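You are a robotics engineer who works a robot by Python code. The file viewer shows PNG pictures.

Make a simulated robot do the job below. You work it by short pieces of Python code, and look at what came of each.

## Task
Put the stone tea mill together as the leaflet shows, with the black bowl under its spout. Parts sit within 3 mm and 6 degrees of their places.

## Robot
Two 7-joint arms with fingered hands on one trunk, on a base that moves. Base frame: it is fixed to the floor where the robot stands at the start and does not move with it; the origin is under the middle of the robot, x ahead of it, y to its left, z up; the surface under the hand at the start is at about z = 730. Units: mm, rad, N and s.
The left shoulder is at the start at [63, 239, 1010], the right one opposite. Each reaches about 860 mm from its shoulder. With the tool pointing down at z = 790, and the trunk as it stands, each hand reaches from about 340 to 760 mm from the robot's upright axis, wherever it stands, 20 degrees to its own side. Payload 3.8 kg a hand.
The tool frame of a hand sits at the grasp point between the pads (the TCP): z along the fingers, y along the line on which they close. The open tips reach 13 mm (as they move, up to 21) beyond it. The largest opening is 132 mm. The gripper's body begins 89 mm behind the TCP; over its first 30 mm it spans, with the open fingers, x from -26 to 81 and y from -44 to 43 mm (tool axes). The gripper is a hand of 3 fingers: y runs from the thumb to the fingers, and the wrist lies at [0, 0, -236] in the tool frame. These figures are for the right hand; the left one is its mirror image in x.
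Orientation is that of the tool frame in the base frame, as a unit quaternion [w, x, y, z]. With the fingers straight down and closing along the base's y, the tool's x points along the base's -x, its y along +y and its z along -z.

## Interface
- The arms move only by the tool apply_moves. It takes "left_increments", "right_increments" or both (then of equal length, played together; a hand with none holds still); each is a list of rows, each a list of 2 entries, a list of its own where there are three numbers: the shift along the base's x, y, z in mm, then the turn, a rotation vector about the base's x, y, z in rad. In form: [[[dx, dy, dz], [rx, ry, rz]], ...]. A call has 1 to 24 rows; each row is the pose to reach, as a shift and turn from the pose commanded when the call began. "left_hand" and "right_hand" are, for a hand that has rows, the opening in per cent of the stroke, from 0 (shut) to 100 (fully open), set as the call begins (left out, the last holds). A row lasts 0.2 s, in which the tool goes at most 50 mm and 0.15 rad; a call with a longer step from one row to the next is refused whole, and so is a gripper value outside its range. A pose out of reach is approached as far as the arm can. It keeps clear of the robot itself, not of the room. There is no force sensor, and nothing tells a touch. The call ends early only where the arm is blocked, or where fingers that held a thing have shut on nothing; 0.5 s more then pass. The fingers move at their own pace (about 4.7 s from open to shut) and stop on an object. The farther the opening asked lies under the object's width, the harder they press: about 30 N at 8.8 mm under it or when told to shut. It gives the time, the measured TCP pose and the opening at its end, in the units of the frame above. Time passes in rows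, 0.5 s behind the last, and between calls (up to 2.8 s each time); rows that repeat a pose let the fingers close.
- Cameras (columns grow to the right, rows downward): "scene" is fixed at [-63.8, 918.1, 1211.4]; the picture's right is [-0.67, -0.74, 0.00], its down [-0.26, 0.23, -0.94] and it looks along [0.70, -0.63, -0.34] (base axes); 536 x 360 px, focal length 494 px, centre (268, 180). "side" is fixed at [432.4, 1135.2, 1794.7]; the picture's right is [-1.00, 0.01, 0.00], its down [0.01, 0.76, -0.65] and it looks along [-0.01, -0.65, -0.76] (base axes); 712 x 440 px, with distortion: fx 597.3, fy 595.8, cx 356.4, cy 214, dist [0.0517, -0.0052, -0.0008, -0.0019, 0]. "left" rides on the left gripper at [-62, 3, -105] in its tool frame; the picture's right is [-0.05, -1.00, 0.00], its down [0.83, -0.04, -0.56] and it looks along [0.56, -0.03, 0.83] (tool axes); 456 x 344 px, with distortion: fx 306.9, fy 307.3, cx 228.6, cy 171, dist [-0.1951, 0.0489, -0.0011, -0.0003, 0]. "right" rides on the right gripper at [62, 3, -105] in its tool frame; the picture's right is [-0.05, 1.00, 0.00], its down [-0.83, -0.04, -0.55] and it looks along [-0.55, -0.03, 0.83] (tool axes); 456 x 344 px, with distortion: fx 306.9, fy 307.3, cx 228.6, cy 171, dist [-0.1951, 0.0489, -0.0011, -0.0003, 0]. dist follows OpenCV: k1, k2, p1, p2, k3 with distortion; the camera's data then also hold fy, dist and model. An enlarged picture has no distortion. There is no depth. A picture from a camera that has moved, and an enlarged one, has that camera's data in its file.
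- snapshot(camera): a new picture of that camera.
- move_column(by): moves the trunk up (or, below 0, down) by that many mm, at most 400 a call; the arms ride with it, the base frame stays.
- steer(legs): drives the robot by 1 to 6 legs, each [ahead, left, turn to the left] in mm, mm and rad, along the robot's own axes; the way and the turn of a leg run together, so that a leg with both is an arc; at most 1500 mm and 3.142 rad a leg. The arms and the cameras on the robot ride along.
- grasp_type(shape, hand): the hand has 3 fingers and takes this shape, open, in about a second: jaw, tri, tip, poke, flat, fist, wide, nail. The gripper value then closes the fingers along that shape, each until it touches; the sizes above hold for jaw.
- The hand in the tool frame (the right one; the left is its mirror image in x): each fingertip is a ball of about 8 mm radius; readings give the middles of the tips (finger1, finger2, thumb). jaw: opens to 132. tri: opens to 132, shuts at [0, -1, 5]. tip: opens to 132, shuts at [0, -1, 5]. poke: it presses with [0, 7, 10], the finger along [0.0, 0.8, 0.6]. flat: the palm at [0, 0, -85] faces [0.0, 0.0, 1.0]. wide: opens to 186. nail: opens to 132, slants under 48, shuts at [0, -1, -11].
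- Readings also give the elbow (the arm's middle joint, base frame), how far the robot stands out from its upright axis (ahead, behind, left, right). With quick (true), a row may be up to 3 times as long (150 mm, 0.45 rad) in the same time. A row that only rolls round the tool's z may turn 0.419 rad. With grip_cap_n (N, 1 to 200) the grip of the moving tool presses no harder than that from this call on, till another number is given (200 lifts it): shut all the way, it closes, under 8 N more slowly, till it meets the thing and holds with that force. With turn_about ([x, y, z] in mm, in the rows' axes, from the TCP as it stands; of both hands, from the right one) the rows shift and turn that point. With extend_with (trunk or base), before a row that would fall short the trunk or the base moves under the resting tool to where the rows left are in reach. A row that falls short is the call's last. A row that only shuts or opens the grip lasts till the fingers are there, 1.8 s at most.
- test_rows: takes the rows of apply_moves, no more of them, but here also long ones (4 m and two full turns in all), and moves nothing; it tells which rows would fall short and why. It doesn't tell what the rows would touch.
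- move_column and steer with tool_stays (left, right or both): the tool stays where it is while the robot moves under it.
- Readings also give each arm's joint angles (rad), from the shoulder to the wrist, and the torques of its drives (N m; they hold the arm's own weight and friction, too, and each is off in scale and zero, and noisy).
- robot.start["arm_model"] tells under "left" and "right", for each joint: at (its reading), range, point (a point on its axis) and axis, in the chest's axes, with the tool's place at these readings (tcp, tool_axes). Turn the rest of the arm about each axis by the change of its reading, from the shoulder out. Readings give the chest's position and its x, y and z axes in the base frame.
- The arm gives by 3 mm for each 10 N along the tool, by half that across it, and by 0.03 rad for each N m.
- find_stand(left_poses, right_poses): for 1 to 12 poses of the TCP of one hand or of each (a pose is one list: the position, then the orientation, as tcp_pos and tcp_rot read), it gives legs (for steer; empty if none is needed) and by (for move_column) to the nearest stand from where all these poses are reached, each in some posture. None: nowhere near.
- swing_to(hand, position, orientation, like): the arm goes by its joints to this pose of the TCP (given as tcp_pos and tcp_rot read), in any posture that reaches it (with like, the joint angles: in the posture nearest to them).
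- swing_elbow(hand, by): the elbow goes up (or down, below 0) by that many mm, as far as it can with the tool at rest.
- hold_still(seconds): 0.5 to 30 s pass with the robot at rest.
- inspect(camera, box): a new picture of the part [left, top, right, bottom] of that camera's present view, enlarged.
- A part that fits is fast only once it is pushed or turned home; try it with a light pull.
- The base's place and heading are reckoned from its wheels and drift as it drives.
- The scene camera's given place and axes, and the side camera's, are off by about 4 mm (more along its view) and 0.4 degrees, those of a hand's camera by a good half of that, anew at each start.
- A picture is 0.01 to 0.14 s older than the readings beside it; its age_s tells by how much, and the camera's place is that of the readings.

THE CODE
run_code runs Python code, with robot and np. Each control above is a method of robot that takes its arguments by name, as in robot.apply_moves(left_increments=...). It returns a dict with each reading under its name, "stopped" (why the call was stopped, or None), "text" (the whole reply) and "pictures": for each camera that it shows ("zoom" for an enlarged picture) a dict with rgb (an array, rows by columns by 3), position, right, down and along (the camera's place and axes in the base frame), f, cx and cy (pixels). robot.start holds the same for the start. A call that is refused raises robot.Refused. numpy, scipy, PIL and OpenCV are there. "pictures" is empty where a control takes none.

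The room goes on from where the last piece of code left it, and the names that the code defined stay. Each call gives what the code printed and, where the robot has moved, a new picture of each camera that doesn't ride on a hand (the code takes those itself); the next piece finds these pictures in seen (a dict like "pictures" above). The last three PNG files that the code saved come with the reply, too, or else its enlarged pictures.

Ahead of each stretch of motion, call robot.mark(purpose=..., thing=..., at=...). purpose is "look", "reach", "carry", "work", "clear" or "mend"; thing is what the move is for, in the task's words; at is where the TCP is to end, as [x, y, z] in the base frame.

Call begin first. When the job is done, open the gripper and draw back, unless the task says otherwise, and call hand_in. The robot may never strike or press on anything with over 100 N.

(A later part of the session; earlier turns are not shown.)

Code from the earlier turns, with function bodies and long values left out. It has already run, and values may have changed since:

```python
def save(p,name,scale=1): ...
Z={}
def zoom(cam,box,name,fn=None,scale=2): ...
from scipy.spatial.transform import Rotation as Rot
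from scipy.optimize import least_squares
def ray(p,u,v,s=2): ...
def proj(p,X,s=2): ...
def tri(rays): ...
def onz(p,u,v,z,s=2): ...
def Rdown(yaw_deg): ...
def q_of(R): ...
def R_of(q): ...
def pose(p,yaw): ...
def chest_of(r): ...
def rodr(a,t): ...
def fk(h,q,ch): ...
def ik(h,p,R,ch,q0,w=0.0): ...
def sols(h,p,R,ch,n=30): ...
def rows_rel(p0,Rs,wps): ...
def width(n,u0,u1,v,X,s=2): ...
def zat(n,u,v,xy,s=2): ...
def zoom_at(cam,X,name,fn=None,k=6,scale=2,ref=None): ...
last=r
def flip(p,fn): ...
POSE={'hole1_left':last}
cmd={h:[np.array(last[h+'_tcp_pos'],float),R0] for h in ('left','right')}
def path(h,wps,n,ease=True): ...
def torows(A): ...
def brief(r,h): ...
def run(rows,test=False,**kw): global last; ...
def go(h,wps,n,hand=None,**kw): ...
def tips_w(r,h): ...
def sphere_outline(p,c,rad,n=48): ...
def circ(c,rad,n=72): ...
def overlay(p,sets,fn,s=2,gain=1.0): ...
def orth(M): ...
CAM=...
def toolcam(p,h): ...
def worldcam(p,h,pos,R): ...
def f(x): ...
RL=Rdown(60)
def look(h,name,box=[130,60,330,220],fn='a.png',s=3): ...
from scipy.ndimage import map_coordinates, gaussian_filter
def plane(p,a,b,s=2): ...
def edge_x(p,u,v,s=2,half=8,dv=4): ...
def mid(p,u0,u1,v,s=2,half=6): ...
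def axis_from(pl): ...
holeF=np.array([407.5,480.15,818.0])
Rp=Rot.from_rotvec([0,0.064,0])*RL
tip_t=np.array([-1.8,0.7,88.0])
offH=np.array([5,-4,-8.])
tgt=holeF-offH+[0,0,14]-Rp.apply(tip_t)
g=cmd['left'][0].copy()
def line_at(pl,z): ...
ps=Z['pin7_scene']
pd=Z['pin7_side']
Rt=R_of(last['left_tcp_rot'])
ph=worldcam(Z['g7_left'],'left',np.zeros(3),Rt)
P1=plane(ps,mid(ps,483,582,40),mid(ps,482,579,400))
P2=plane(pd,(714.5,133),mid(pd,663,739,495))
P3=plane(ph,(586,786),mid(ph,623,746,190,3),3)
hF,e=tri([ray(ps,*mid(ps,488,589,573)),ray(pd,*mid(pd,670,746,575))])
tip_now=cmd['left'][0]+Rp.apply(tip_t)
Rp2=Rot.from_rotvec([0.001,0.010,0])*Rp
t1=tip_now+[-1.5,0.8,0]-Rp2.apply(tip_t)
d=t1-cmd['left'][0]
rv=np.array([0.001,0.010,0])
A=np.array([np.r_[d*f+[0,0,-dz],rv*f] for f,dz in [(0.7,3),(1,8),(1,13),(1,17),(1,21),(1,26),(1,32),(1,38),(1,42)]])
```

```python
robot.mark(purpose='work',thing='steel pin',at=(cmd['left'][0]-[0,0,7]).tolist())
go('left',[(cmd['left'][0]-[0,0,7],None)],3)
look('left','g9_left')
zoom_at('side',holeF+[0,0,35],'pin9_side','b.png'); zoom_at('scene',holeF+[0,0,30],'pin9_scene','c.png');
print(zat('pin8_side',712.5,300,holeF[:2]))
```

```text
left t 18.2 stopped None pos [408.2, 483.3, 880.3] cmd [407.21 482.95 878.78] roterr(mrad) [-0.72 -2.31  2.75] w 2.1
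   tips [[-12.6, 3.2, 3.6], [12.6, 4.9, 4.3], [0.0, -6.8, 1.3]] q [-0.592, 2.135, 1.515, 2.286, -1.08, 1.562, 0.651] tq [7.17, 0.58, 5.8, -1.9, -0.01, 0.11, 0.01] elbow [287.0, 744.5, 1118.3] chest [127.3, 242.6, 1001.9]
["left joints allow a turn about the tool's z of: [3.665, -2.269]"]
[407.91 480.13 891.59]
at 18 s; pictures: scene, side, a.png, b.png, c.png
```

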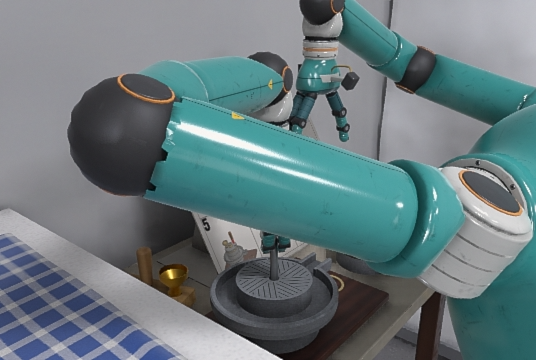

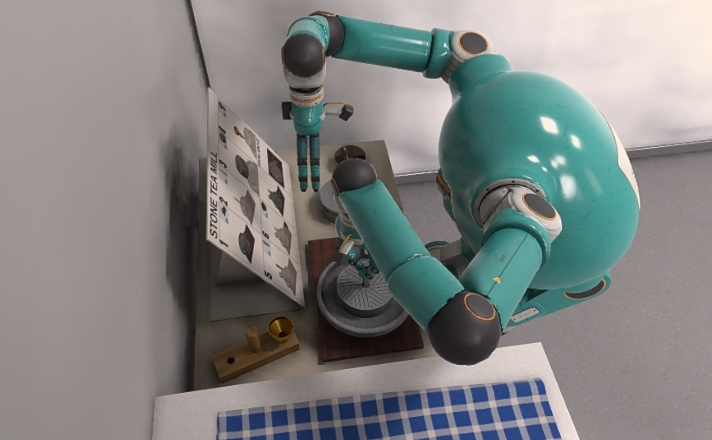

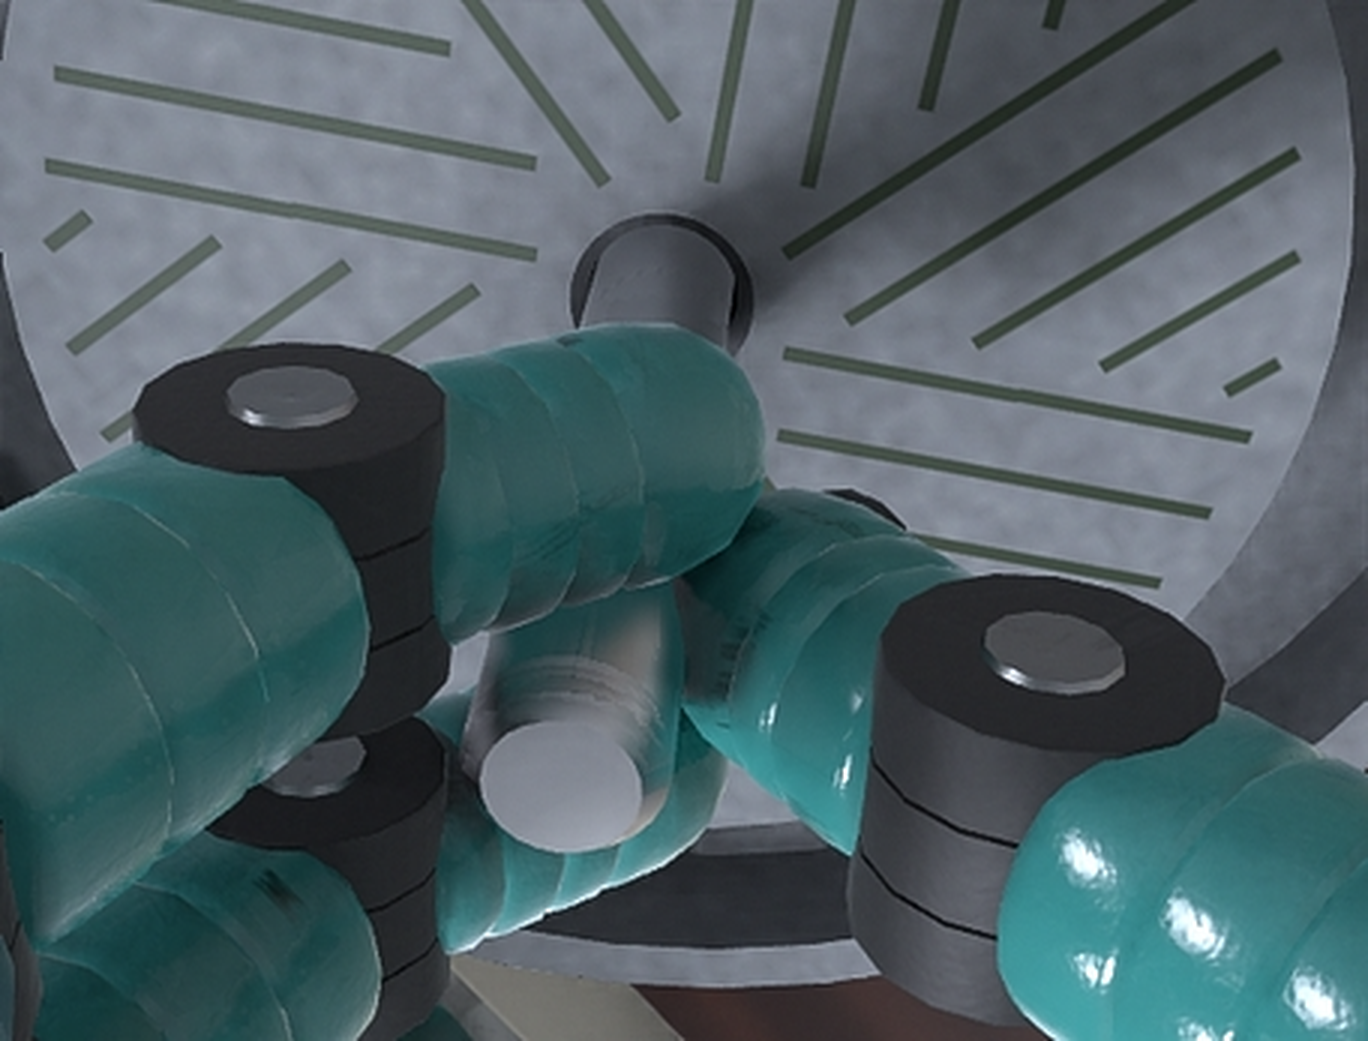

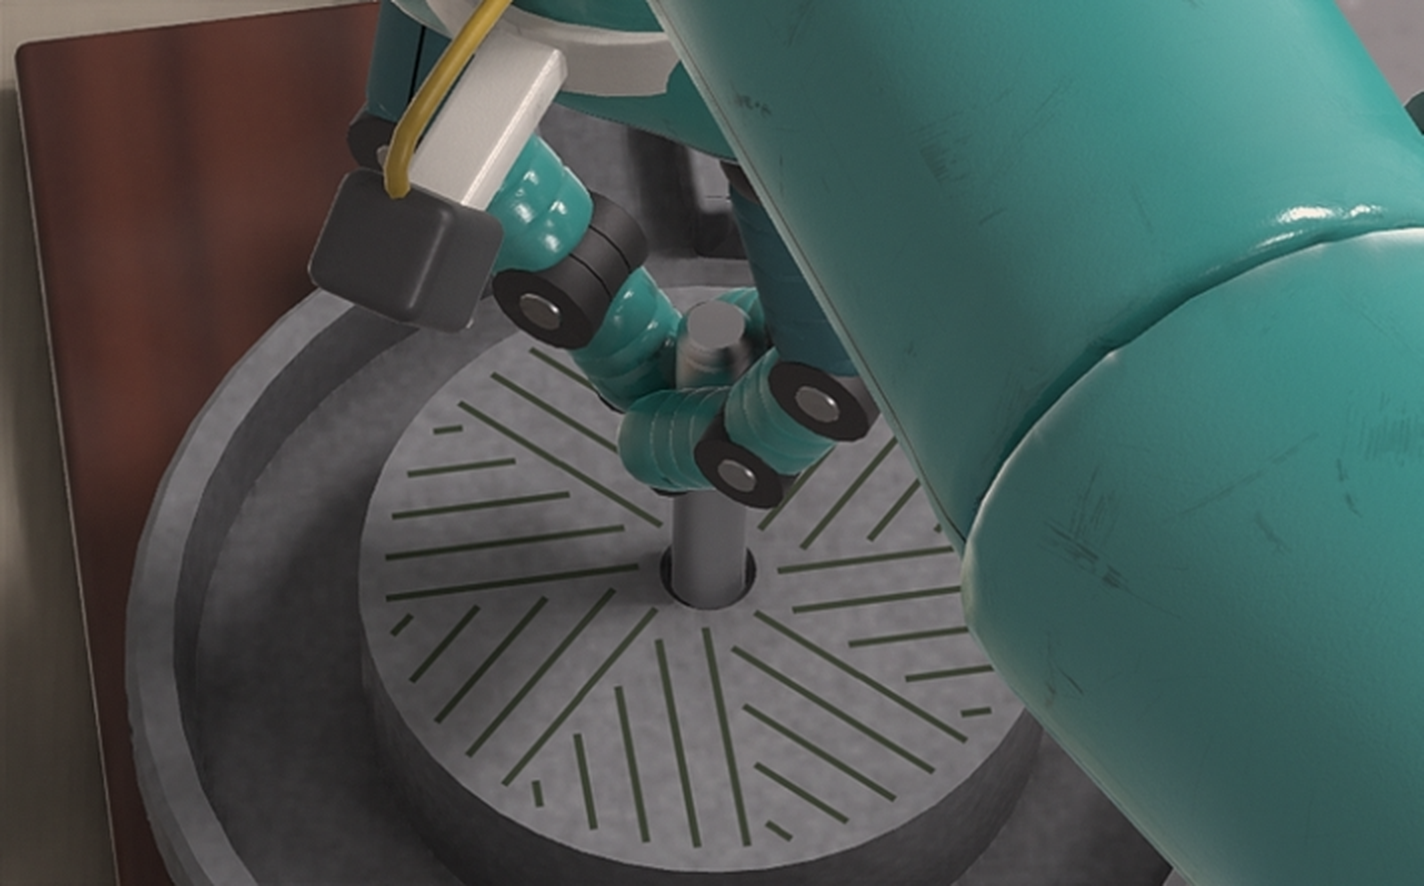

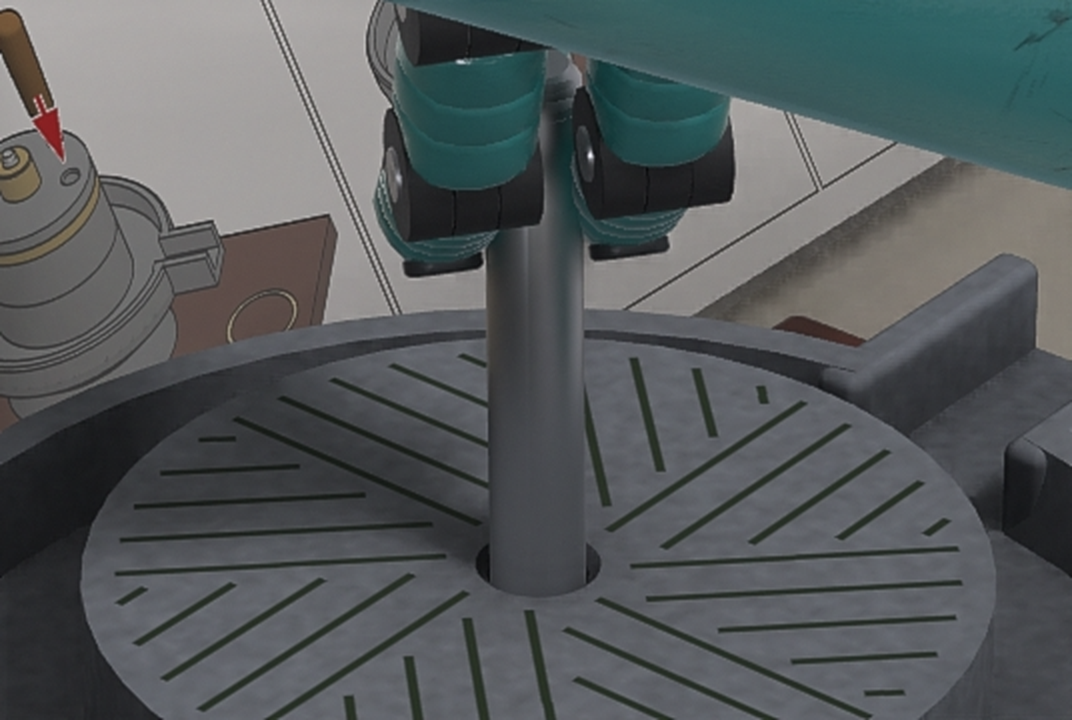

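```python
robot.mark(purpose='work',thing='steel pin',at=(cmd['left'][0]-[0,0,3]).tolist())
go('left',[(cmd['left'][0]+[0.3,-0.5,-3],None)],2)
look('left','g10_left')
zoom_at('side',holeF+[0,0,35],'pin10_side','b.png'); zoom_at('scene',holeF+[0,0,30],'pin10_scene','c.png');
```

```text
left t 19.0 stopped None pos [409.5, 482.1, 878.6] cmd [407.51 482.45 875.78] roterr(mrad) [-0.72 -2.31  2.75] w 2.3
   tips [[-12.6, 3.2, 3.6], [12.2, 4.2, 3.1], [-0.2, -5.0, 2.4]] q [-0.595, 2.138, 1.51, 2.286, -1.087, 1.555, 0.651] tq [5.75, 0.64, 4.4, -0.81, -0.22, 0.0, 0.04] elbow [286.9, 748.2, 1113.8] chest [127.2, 242.5, 1001.9]
["left joints allow a turn about the tool's z of: [3.665, -2.269]"]
at 19 s; pictures: scene, side, a.png, b.png, c.png
```

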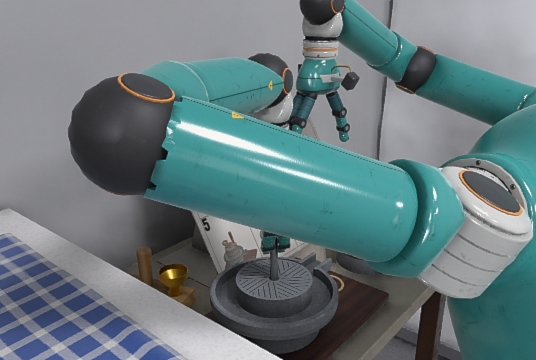

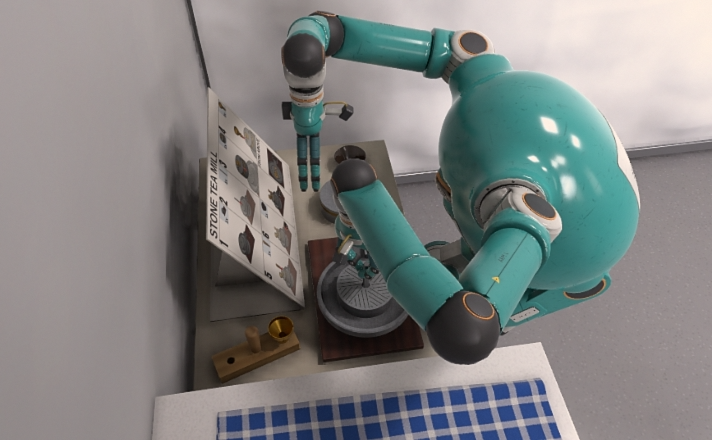

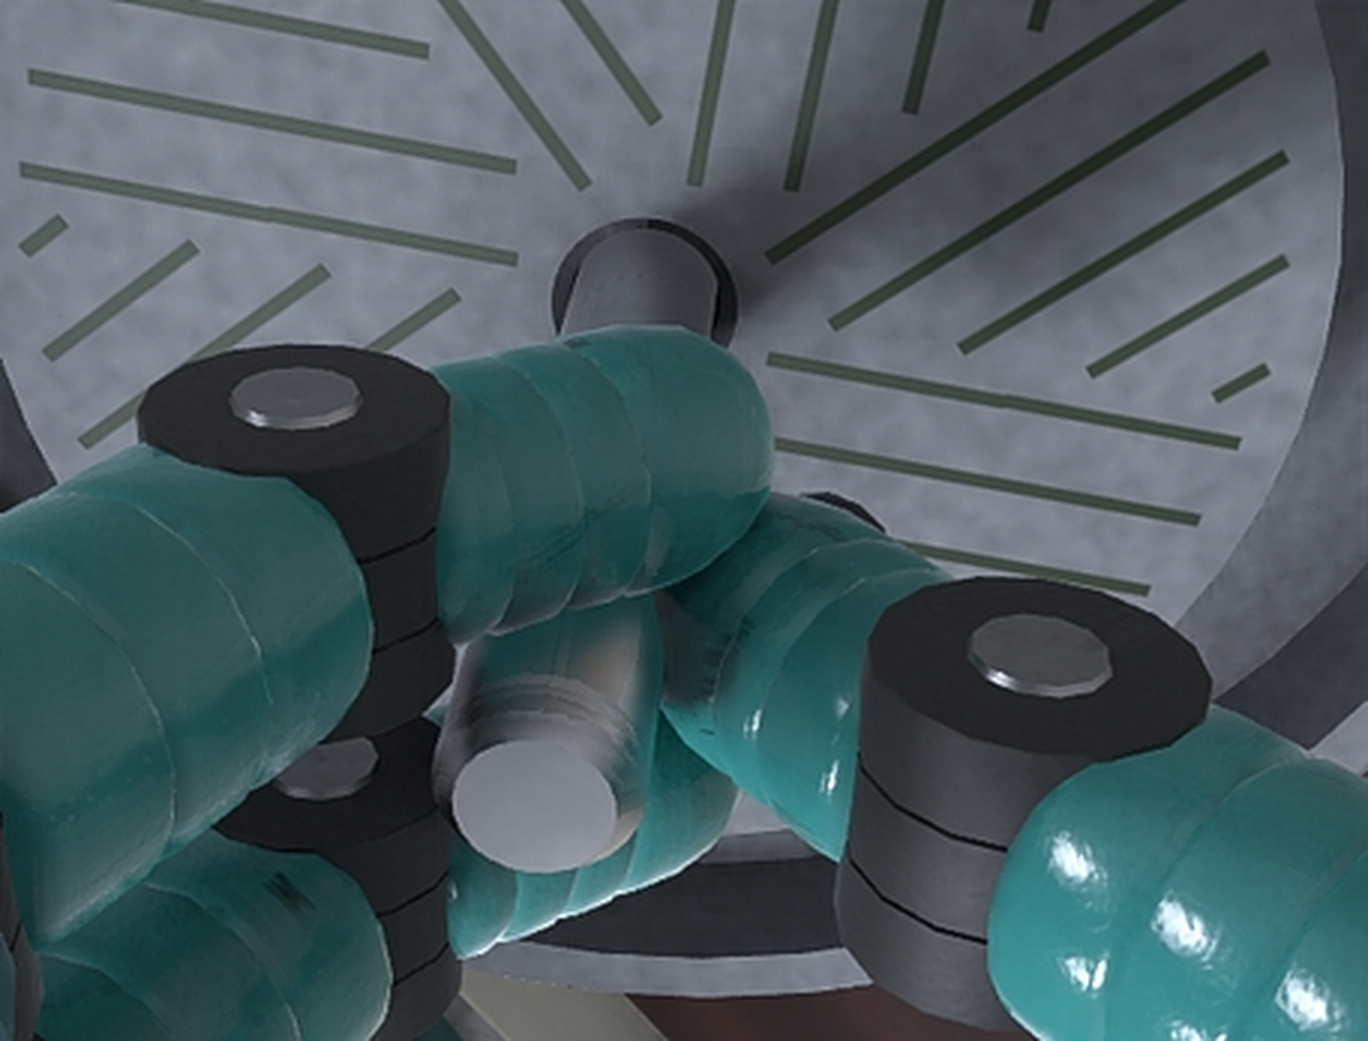

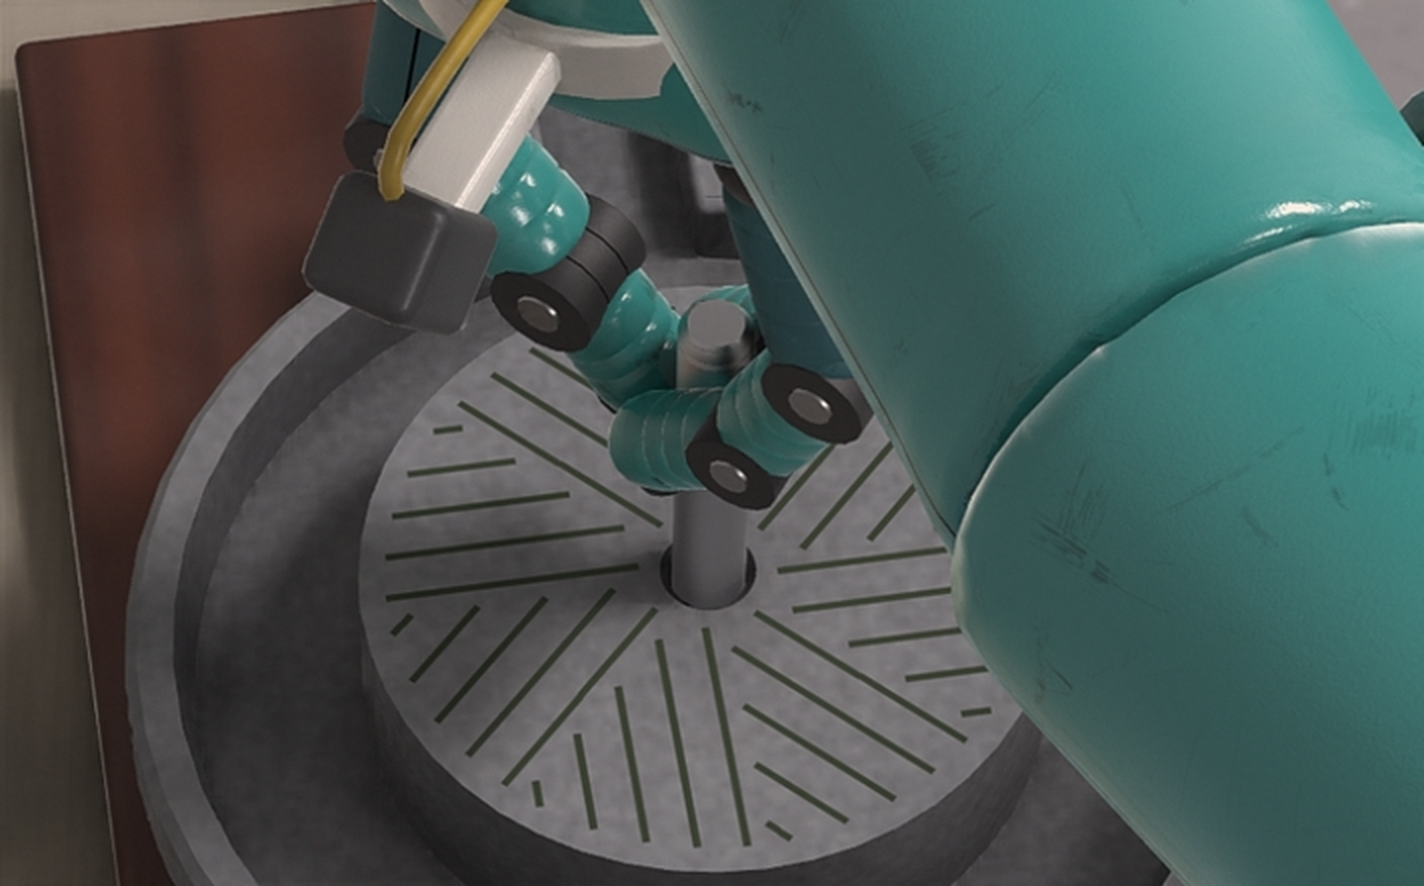

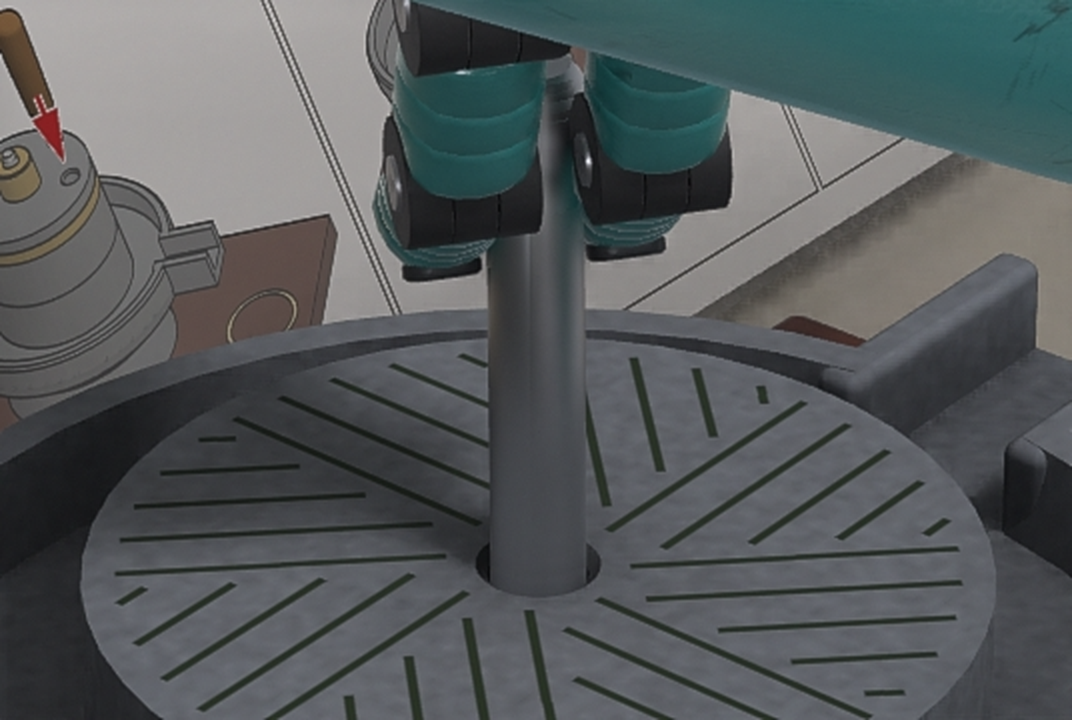

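```python
robot.mark(purpose='clear',thing='steel pin',at=(cmd['left'][0]+[0,0,55]).tolist())
run({'left':np.array([[0,0,2,0,0,0]]*2,float)},left_hand=24)
look('left','g11_left')
zoom_at('side',holeF+[0,0,35],'pin11_side','b.png'); zoom_at('scene',holeF+[0,0,30],'pin11_scene','c.png');
```

```text
left t 19.8 stopped None pos [409.6, 482.1, 877.3] cmd [407.51 482.45 877.78] roterr(mrad) [ 3.68 -2.01  0.86] w 30.9
   tips [[-12.1, 24.9, 6.4], [11.9, 25.8, 4.9], [-0.5, -23.5, 3.9]] q [-0.592, 2.14, 1.51, 2.288, -1.086, 1.553, 0.656] tq [7.64, 0.66, 6.26, -1.62, -0.03, -0.03, 0.04] elbow [287.8, 748.0, 1117.4] chest [127.2, 242.8, 1001.9]
["left joints allow a turn about the tool's z of: [3.665, -2.269]"]
at 20 s; pictures: scene, side, a.png, b.png, c.png
```

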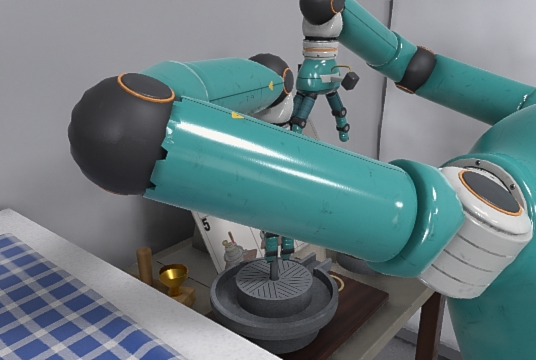

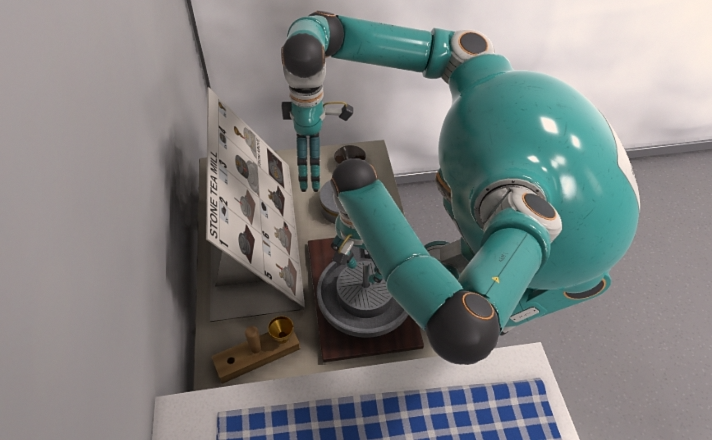

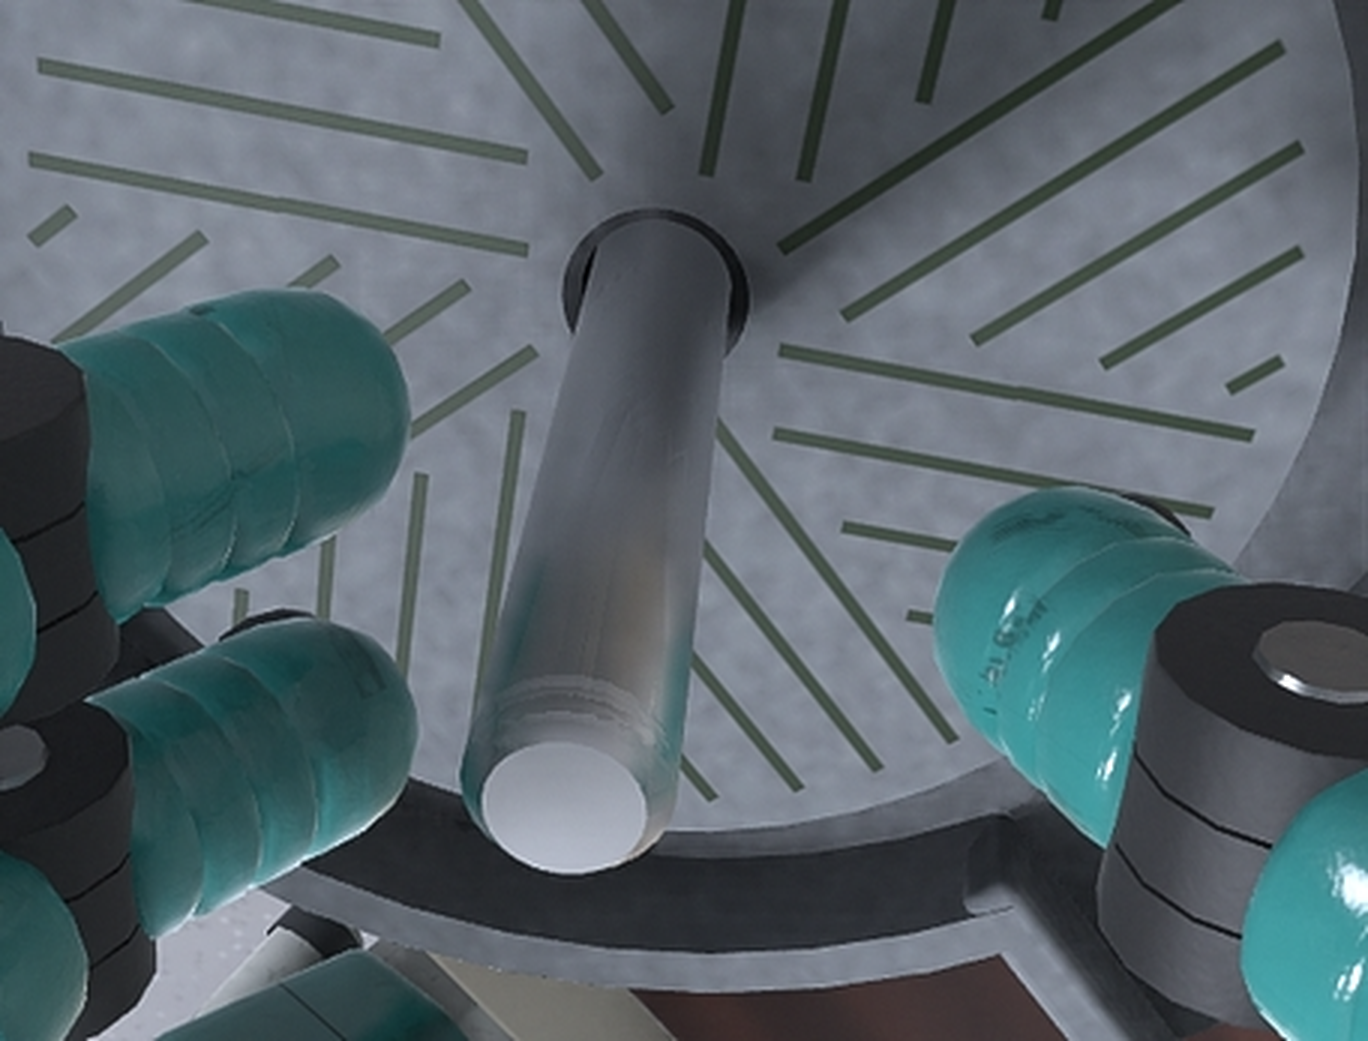

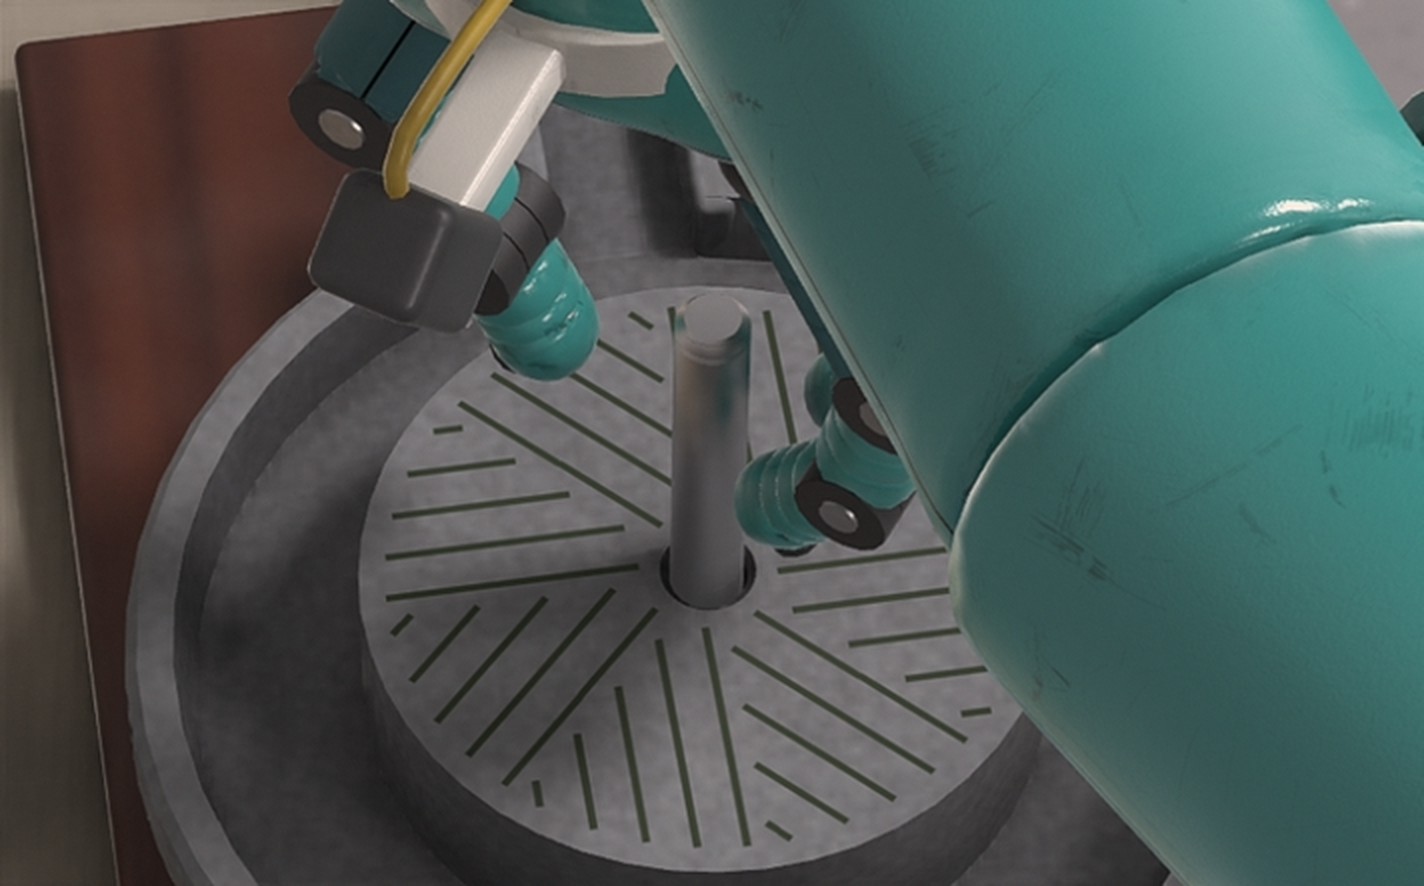

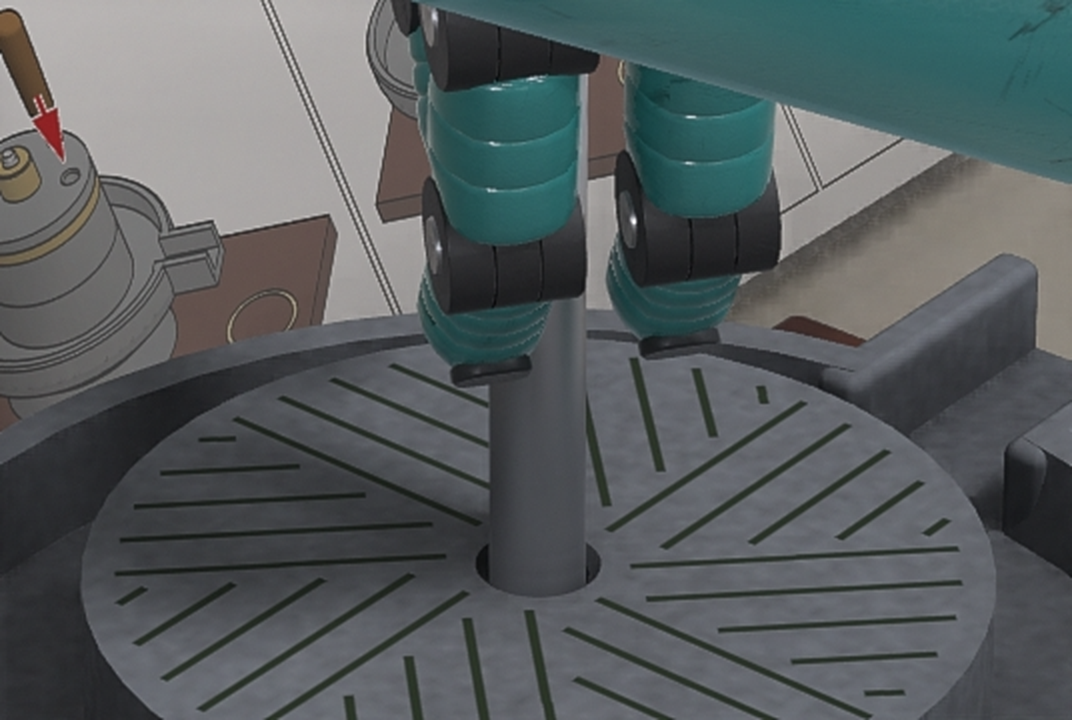

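```python
funF=np.array([570.4,555.66,788.5])
g=cmd['left'][0].copy()
RLf=Rdown(28)
AL=path('left',[(g+[0,0,38],Rp2),(g+[55,25,58],Rdown(50)),(np.array([564,560,935]),RLf)],12)
RR=Rdown(25)
AR=path('right',[([455,212,880],Rdown(20)),([446,199,818],RR)],12)
if run({'left':AL,'right':AR},test=True):
    robot.mark(purpose='reach',thing='upper stone',at=[446,199,755])
    run({'left':AL,'right':AR},left_hand=50)
    for c,n in (('left','a.png'),('right','b.png')):
        p=robot.snapshot(camera=c)['pictures'][c]; Z[c+'12']=p; POSE[c+'12']=last; save(p,n,3)
    zoom_at('side',[450,196,790],'st12_side','c.png',k=5)
```

```text
every row is in reach
left t 22.8 stopped None pos [565.2, 559.7, 934.9] cmd [564. 560. 935.] roterr(mrad) [ 1.46  2.42 -2.13] w 64.9
   tips [[-11.9, 40.4, 5.9], [11.7, 40.3, 4.9], [0.7, -42.0, 4.7]] q [-0.66, 2.264, 1.545, 1.634, -1.203, 1.716, -0.4] tq [11.49, 0.02, 7.36, -1.04, -0.17, -0.09, 0.05] elbow [322.3, 724.3, 1113.1] chest [127.5, 242.7, 1002.1]
right t 22.8 stopped None pos [446.0, 200.7, 818.4] cmd [446. 199. 818.] roterr(mrad) [-0.43  1.95  1.22] w 131.8
   tips [[11.8, 73.8, 5.0], [-12.6, 74.2, 5.4], [-0.6, -74.7, 3.8]] q [2.072, 0.881, -1.182, 2.194, 1.703, -1.637, -0.227] tq [10.42, 2.84, 5.18, -0.94, -0.03, -0.05, -0.03] elbow [480.5, -95.3, 1029.4] chest [127.5, 242.7, 1002.1]
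["left joints allow a turn about the tool's z of: [2.618, -3.316]", "right joints allow a turn about the tool's z of: [3.316, -2.793]"]
at 23 s; pictures: scene, side, a.png, b.png, c.png
```

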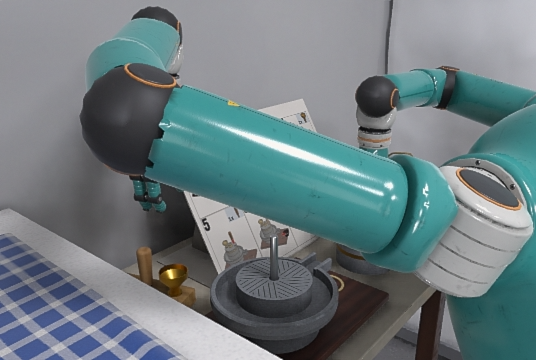

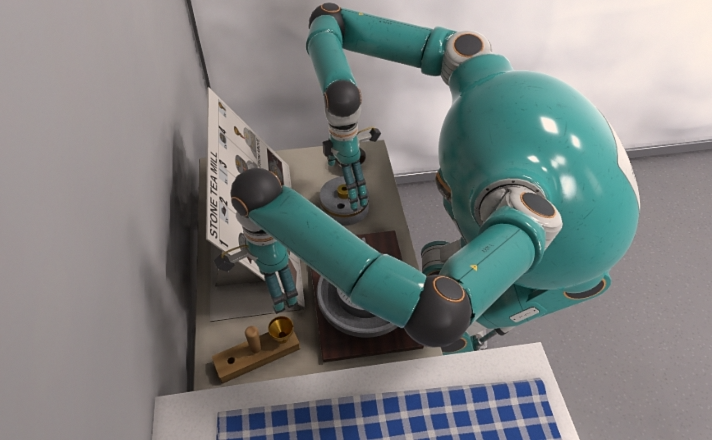

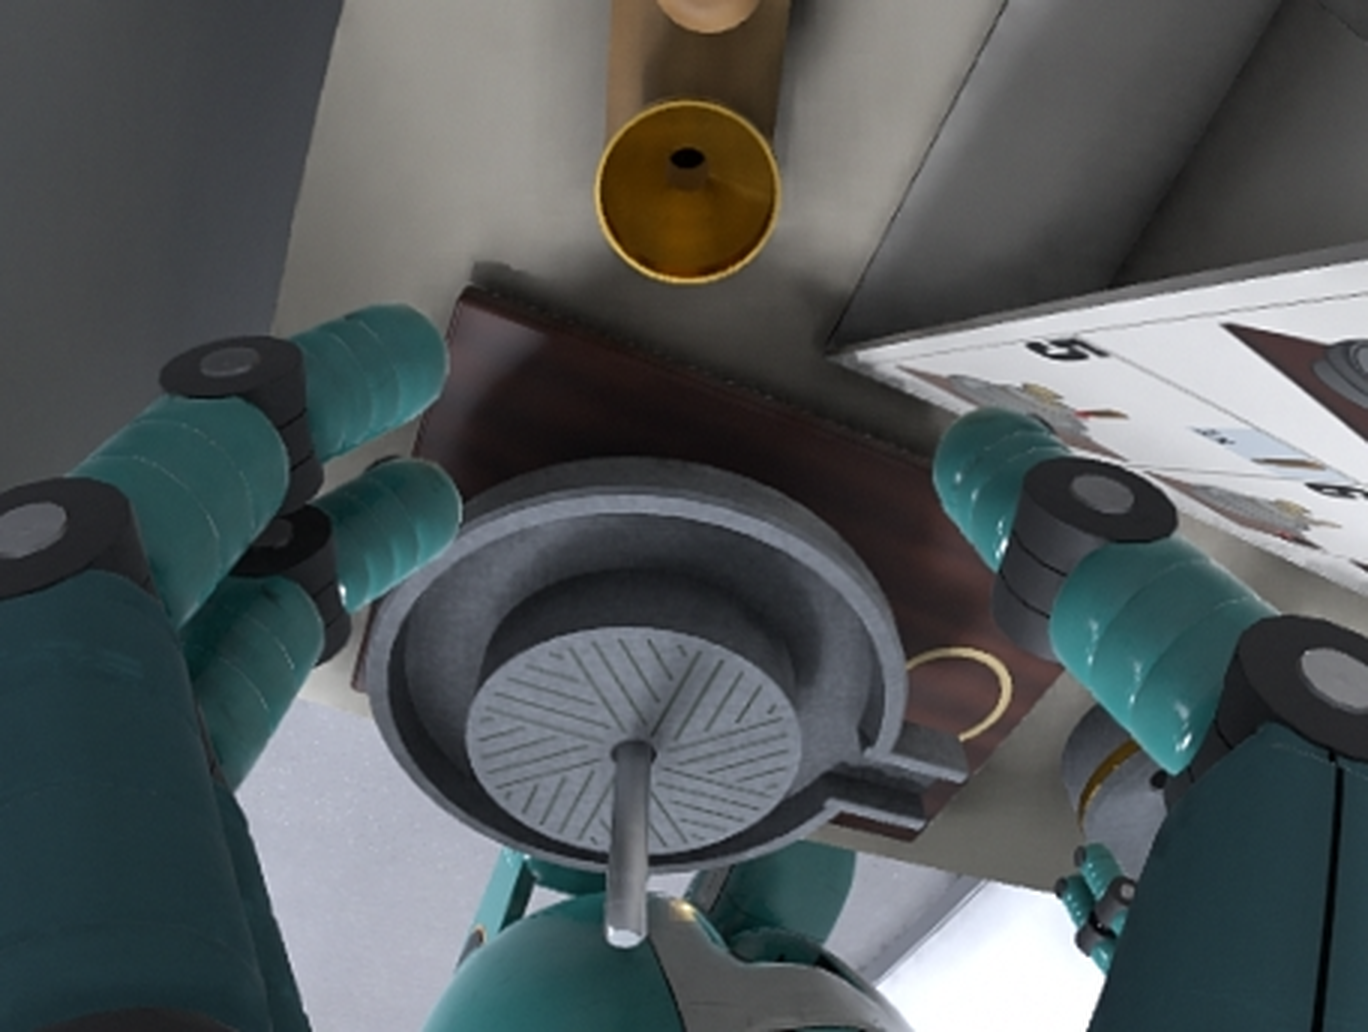

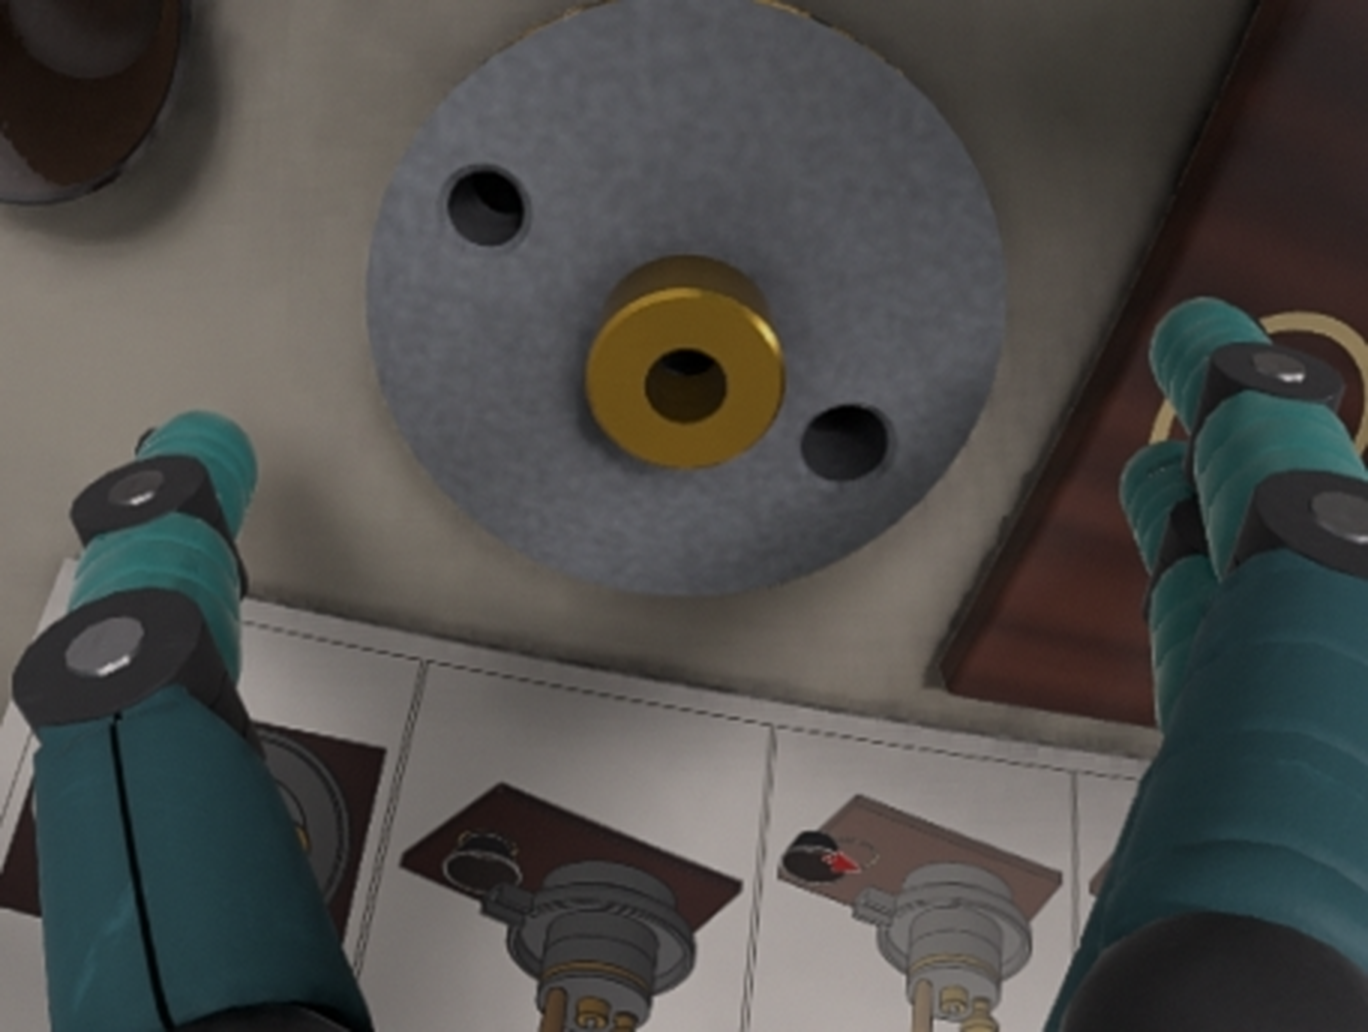

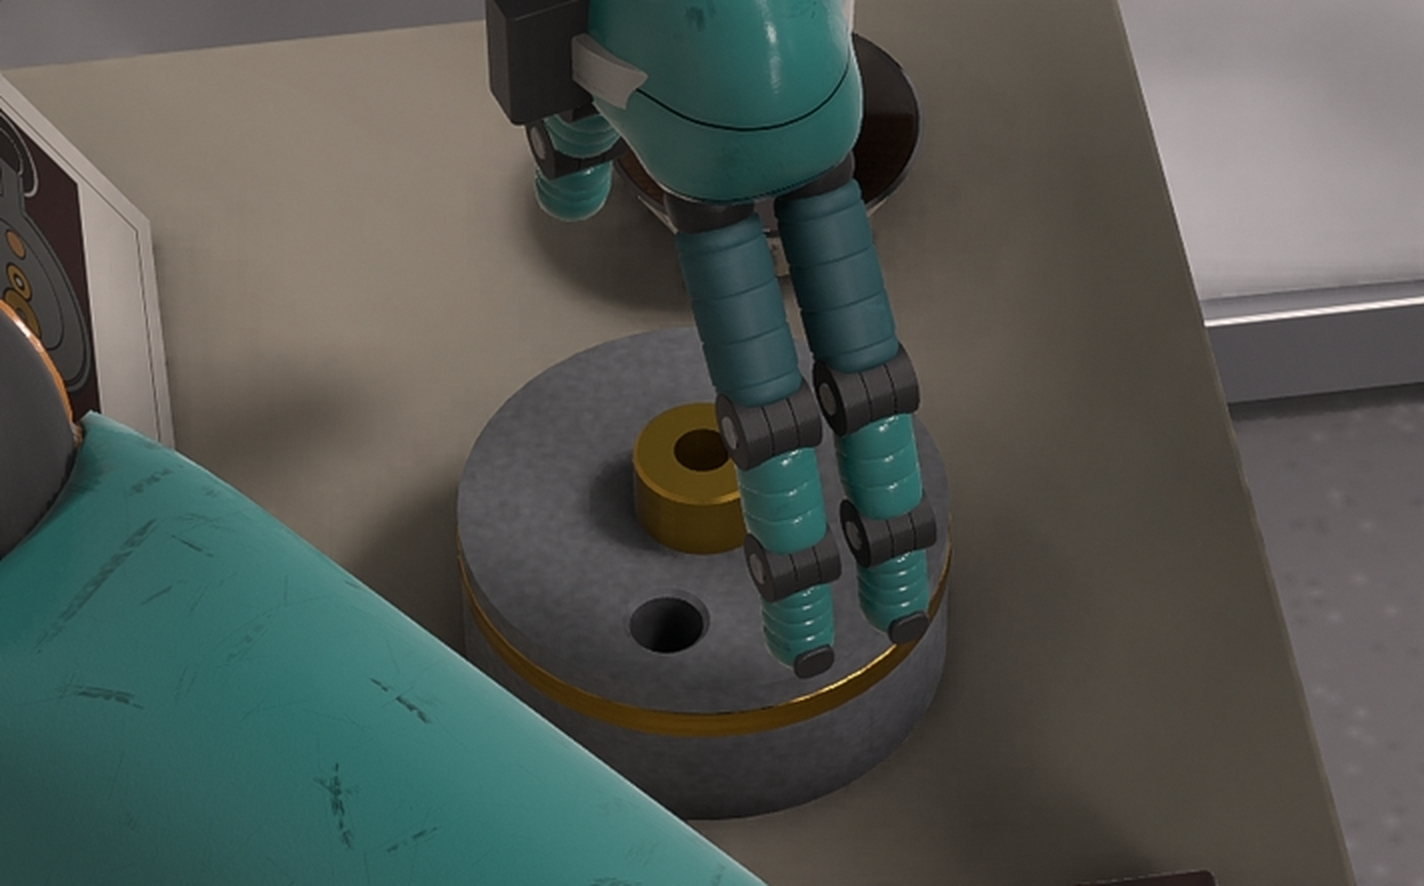

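```python
def edge_pts(p,X,half=4,minmag=2.0,sign=0):
    """X: closed 3D curve (N,3). returns refined px (scale 1) and strength"""
    uv=proj(p,X,1); t=np.roll(uv,-1,0)-np.roll(uv,1,0); n=np.stack([t[:,1],-t[:,0]],1); n/=np.linalg.norm(n,axis=1)[:,None]
    if np.mean(np.sum(n*(uv-uv.mean(0)),1))<0: n=-n
    im=gaussian_filter(p['rgb'].astype(float),(0.7,0.7,0)); H,W=im.shape[:2]
    ss=np.arange(-half,half+.01,0.1); P=uv[:,None,:]+ss[None,:,None]*n[:,None,:]
    pr=np.stack([map_coordinates(im[...,c],[P[...,1]-.5,P[...,0]-.5],order=3,mode='nearest') for c in range(3)],-1)
    G=np.gradient(pr,0.1,axis=1); gr=np.linalg.norm(G,axis=-1) if sign==0 else sign*G.sum(-1)/1.73
    k=gr.argmax(1); m=gr.max(1); out=uv+ss[k][:,None]*n
    ok=(m>minmag)&(k>0)&(k<len(ss)-1)&(uv[:,0]>half+1)&(uv[:,0]<W-half-1)&(uv[:,1]>half+1)&(uv[:,1]<H-half-1)
    return out,ok
def circN(c,rad,nrm=(0,0,1),n=120):
    nrm=np.array(nrm,float);nrm/=np.linalg.norm(nrm);a=np.array([1.,0,0]);a-=nrm*(a@nrm);a/=np.linalg.norm(a);b=np.cross(nrm,a)
    t=np.linspace(0,2*np.pi,n,endpoint=False); return np.array(c,float)+rad*(np.outer(np.cos(t),a)+np.outer(np.sin(t),b))
def fit_circle(ps,c,rad,free='xyz',halves=(6,3,2),mask=None,sign=0,nrm=(0,0,1),verbose=True):
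    if isinstance(ps,dict): ps=[ps]
    full=np.r_[np.array(c,float),rad,nrm[0]/nrm[2],nrm[1]/nrm[2]]; idx=['xyzrab'.index(k) for k in free]
    for half in halves:
        O=[];D=[]
        for j,p in enumerate(ps):
            out,ok=edge_pts(p,circN(full[:3],full[3],(full[4],full[5],1)),half,sign=sign)
            if mask is not None: ok&=mask(j,out)
            for u,v in out[ok]:
                o,d=ray(p,u,v,1);O.append(o);D.append(d)
        O=np.array(O);D=np.array(D)
        def f(x):
            y=full.copy();y[idx]=x;n=np.array([y[4],y[5],1]);t=((y[:3]-O)@n)/(D@n)
            return np.linalg.norm(O+t[:,None]*D-y[:3],axis=1)-y[3]
        s=least_squares(f,full[idx],loss='cauchy',f_scale=0.2); full[idx]=s.x
    if verbose: print('  circle',full[:4],'tilt mrad',full[4:]*1000,'n',len(O),'inl',int((abs(s.fun)<0.3).sum()),'med',round(float(np.median(abs(s.fun))),3))
    return full
pc=toolcam(Z['right12'],'right')
sil=[[(1150,348),(1165,314),(1203,297),(1235,307)],[(1120,490),(1132,457),(1160,444)],[(257,463),(243,428),(200,411),(170,420)]]
Tt=np.array([[12,74,5],[-12,74,5],[0,-75,4]],float)
def f(x):
    res=[]
    for t,pts in zip(Tt,sil):
        for u,v in pts:
            o,d=ray(pc,u,v,3); res.append((np.linalg.norm(np.cross(t-o-x[:3],d))-x[3])/0.3)
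    return np.r_[res,x[:3]/2.5,(x[3]-8)/0.1]
s=least_squares(f,[0,0,0,8]); print(s.x,s.fun*0.3)
CAM['right'][0]+=s.x[:3]
Rt=R_of(last['right_tcp_rot']); w=worldcam(Z['right12'],'right',np.zeros(3),Rt)
c0=onz(w,686,386,-24,3); print(c0)
top=fit_circle(w,[c0[0],c0[1],-42],57.1)
hub=fit_circle(w,c0,6.6,'xyr')
print(tri([ray(w,686,386,3),(top[:3],np.array([0,0,1.]))]))
b=fit_circle(w,onz(w,844,443,top[2]-1,3),8.3,'xyr',(3,2),sign=1); sm=fit_circle(w,onz(w,486,207,top[2]-1,3),6.5,'xyr',(3,2),sign=1)
print('angle',np.degrees(np.arctan2(*(b-sm)[[1,0]])),np.linalg.norm((b-top)[:2]),np.linalg.norm((sm-top)[:2]))
overlay(w,[circ(top[:3],57.1),circ(b[:3],b[3]),circ(sm[:3],sm[3])]+[sphere_outline(w,t,8) for t in Rt.apply(Tt)],'a.png',3)
# references of the pin while it is in view
zoom('left',[150,200,275,330],'pin12_left','b.png',3); POSE['pin12_left']=last
zoom('left',[270,205,350,285],'ring12_left'); POSE['ring12_left']=last
zoom_at('scene',holeF+[0,0,40],'pin12_scene','c.png',k=5);
```

```text
[ 1.95 -1.02 -5.22  7.99] [ 0.02 -0.23 -0.6  -0.93 -0.12 -0.03 -0.58  0.01  0.6   0.85  0.97  0.23 -0.12 -0.63 -0.02]
[  1.07  -1.05 -24.  ]
  circle [  0.71  -1.16 -40.94  57.1 ] tilt mrad [0. 0.] n 110 inl 95 med 0.074
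  circle [  1.24  -0.99 -24.     6.63] tilt mrad [0. 0.] n 120 inl 120 med 0.047
(array([  0.71,  -1.18, -23.22]), array([0.02, 0.02]))
  circle [  8.94  34.72 -41.94   8.35] tilt mrad [0. 0.] n 120 inl 116 med 0.057
  circle [ -8.91 -41.14 -41.94   6.46] tilt mrad [0. 0.] n 116 inl 115 med 0.05
angle 76.75984877569756 36.8109818228941 41.11568860304117
at 23 s; pictures: a.png, b.png, c.png
```

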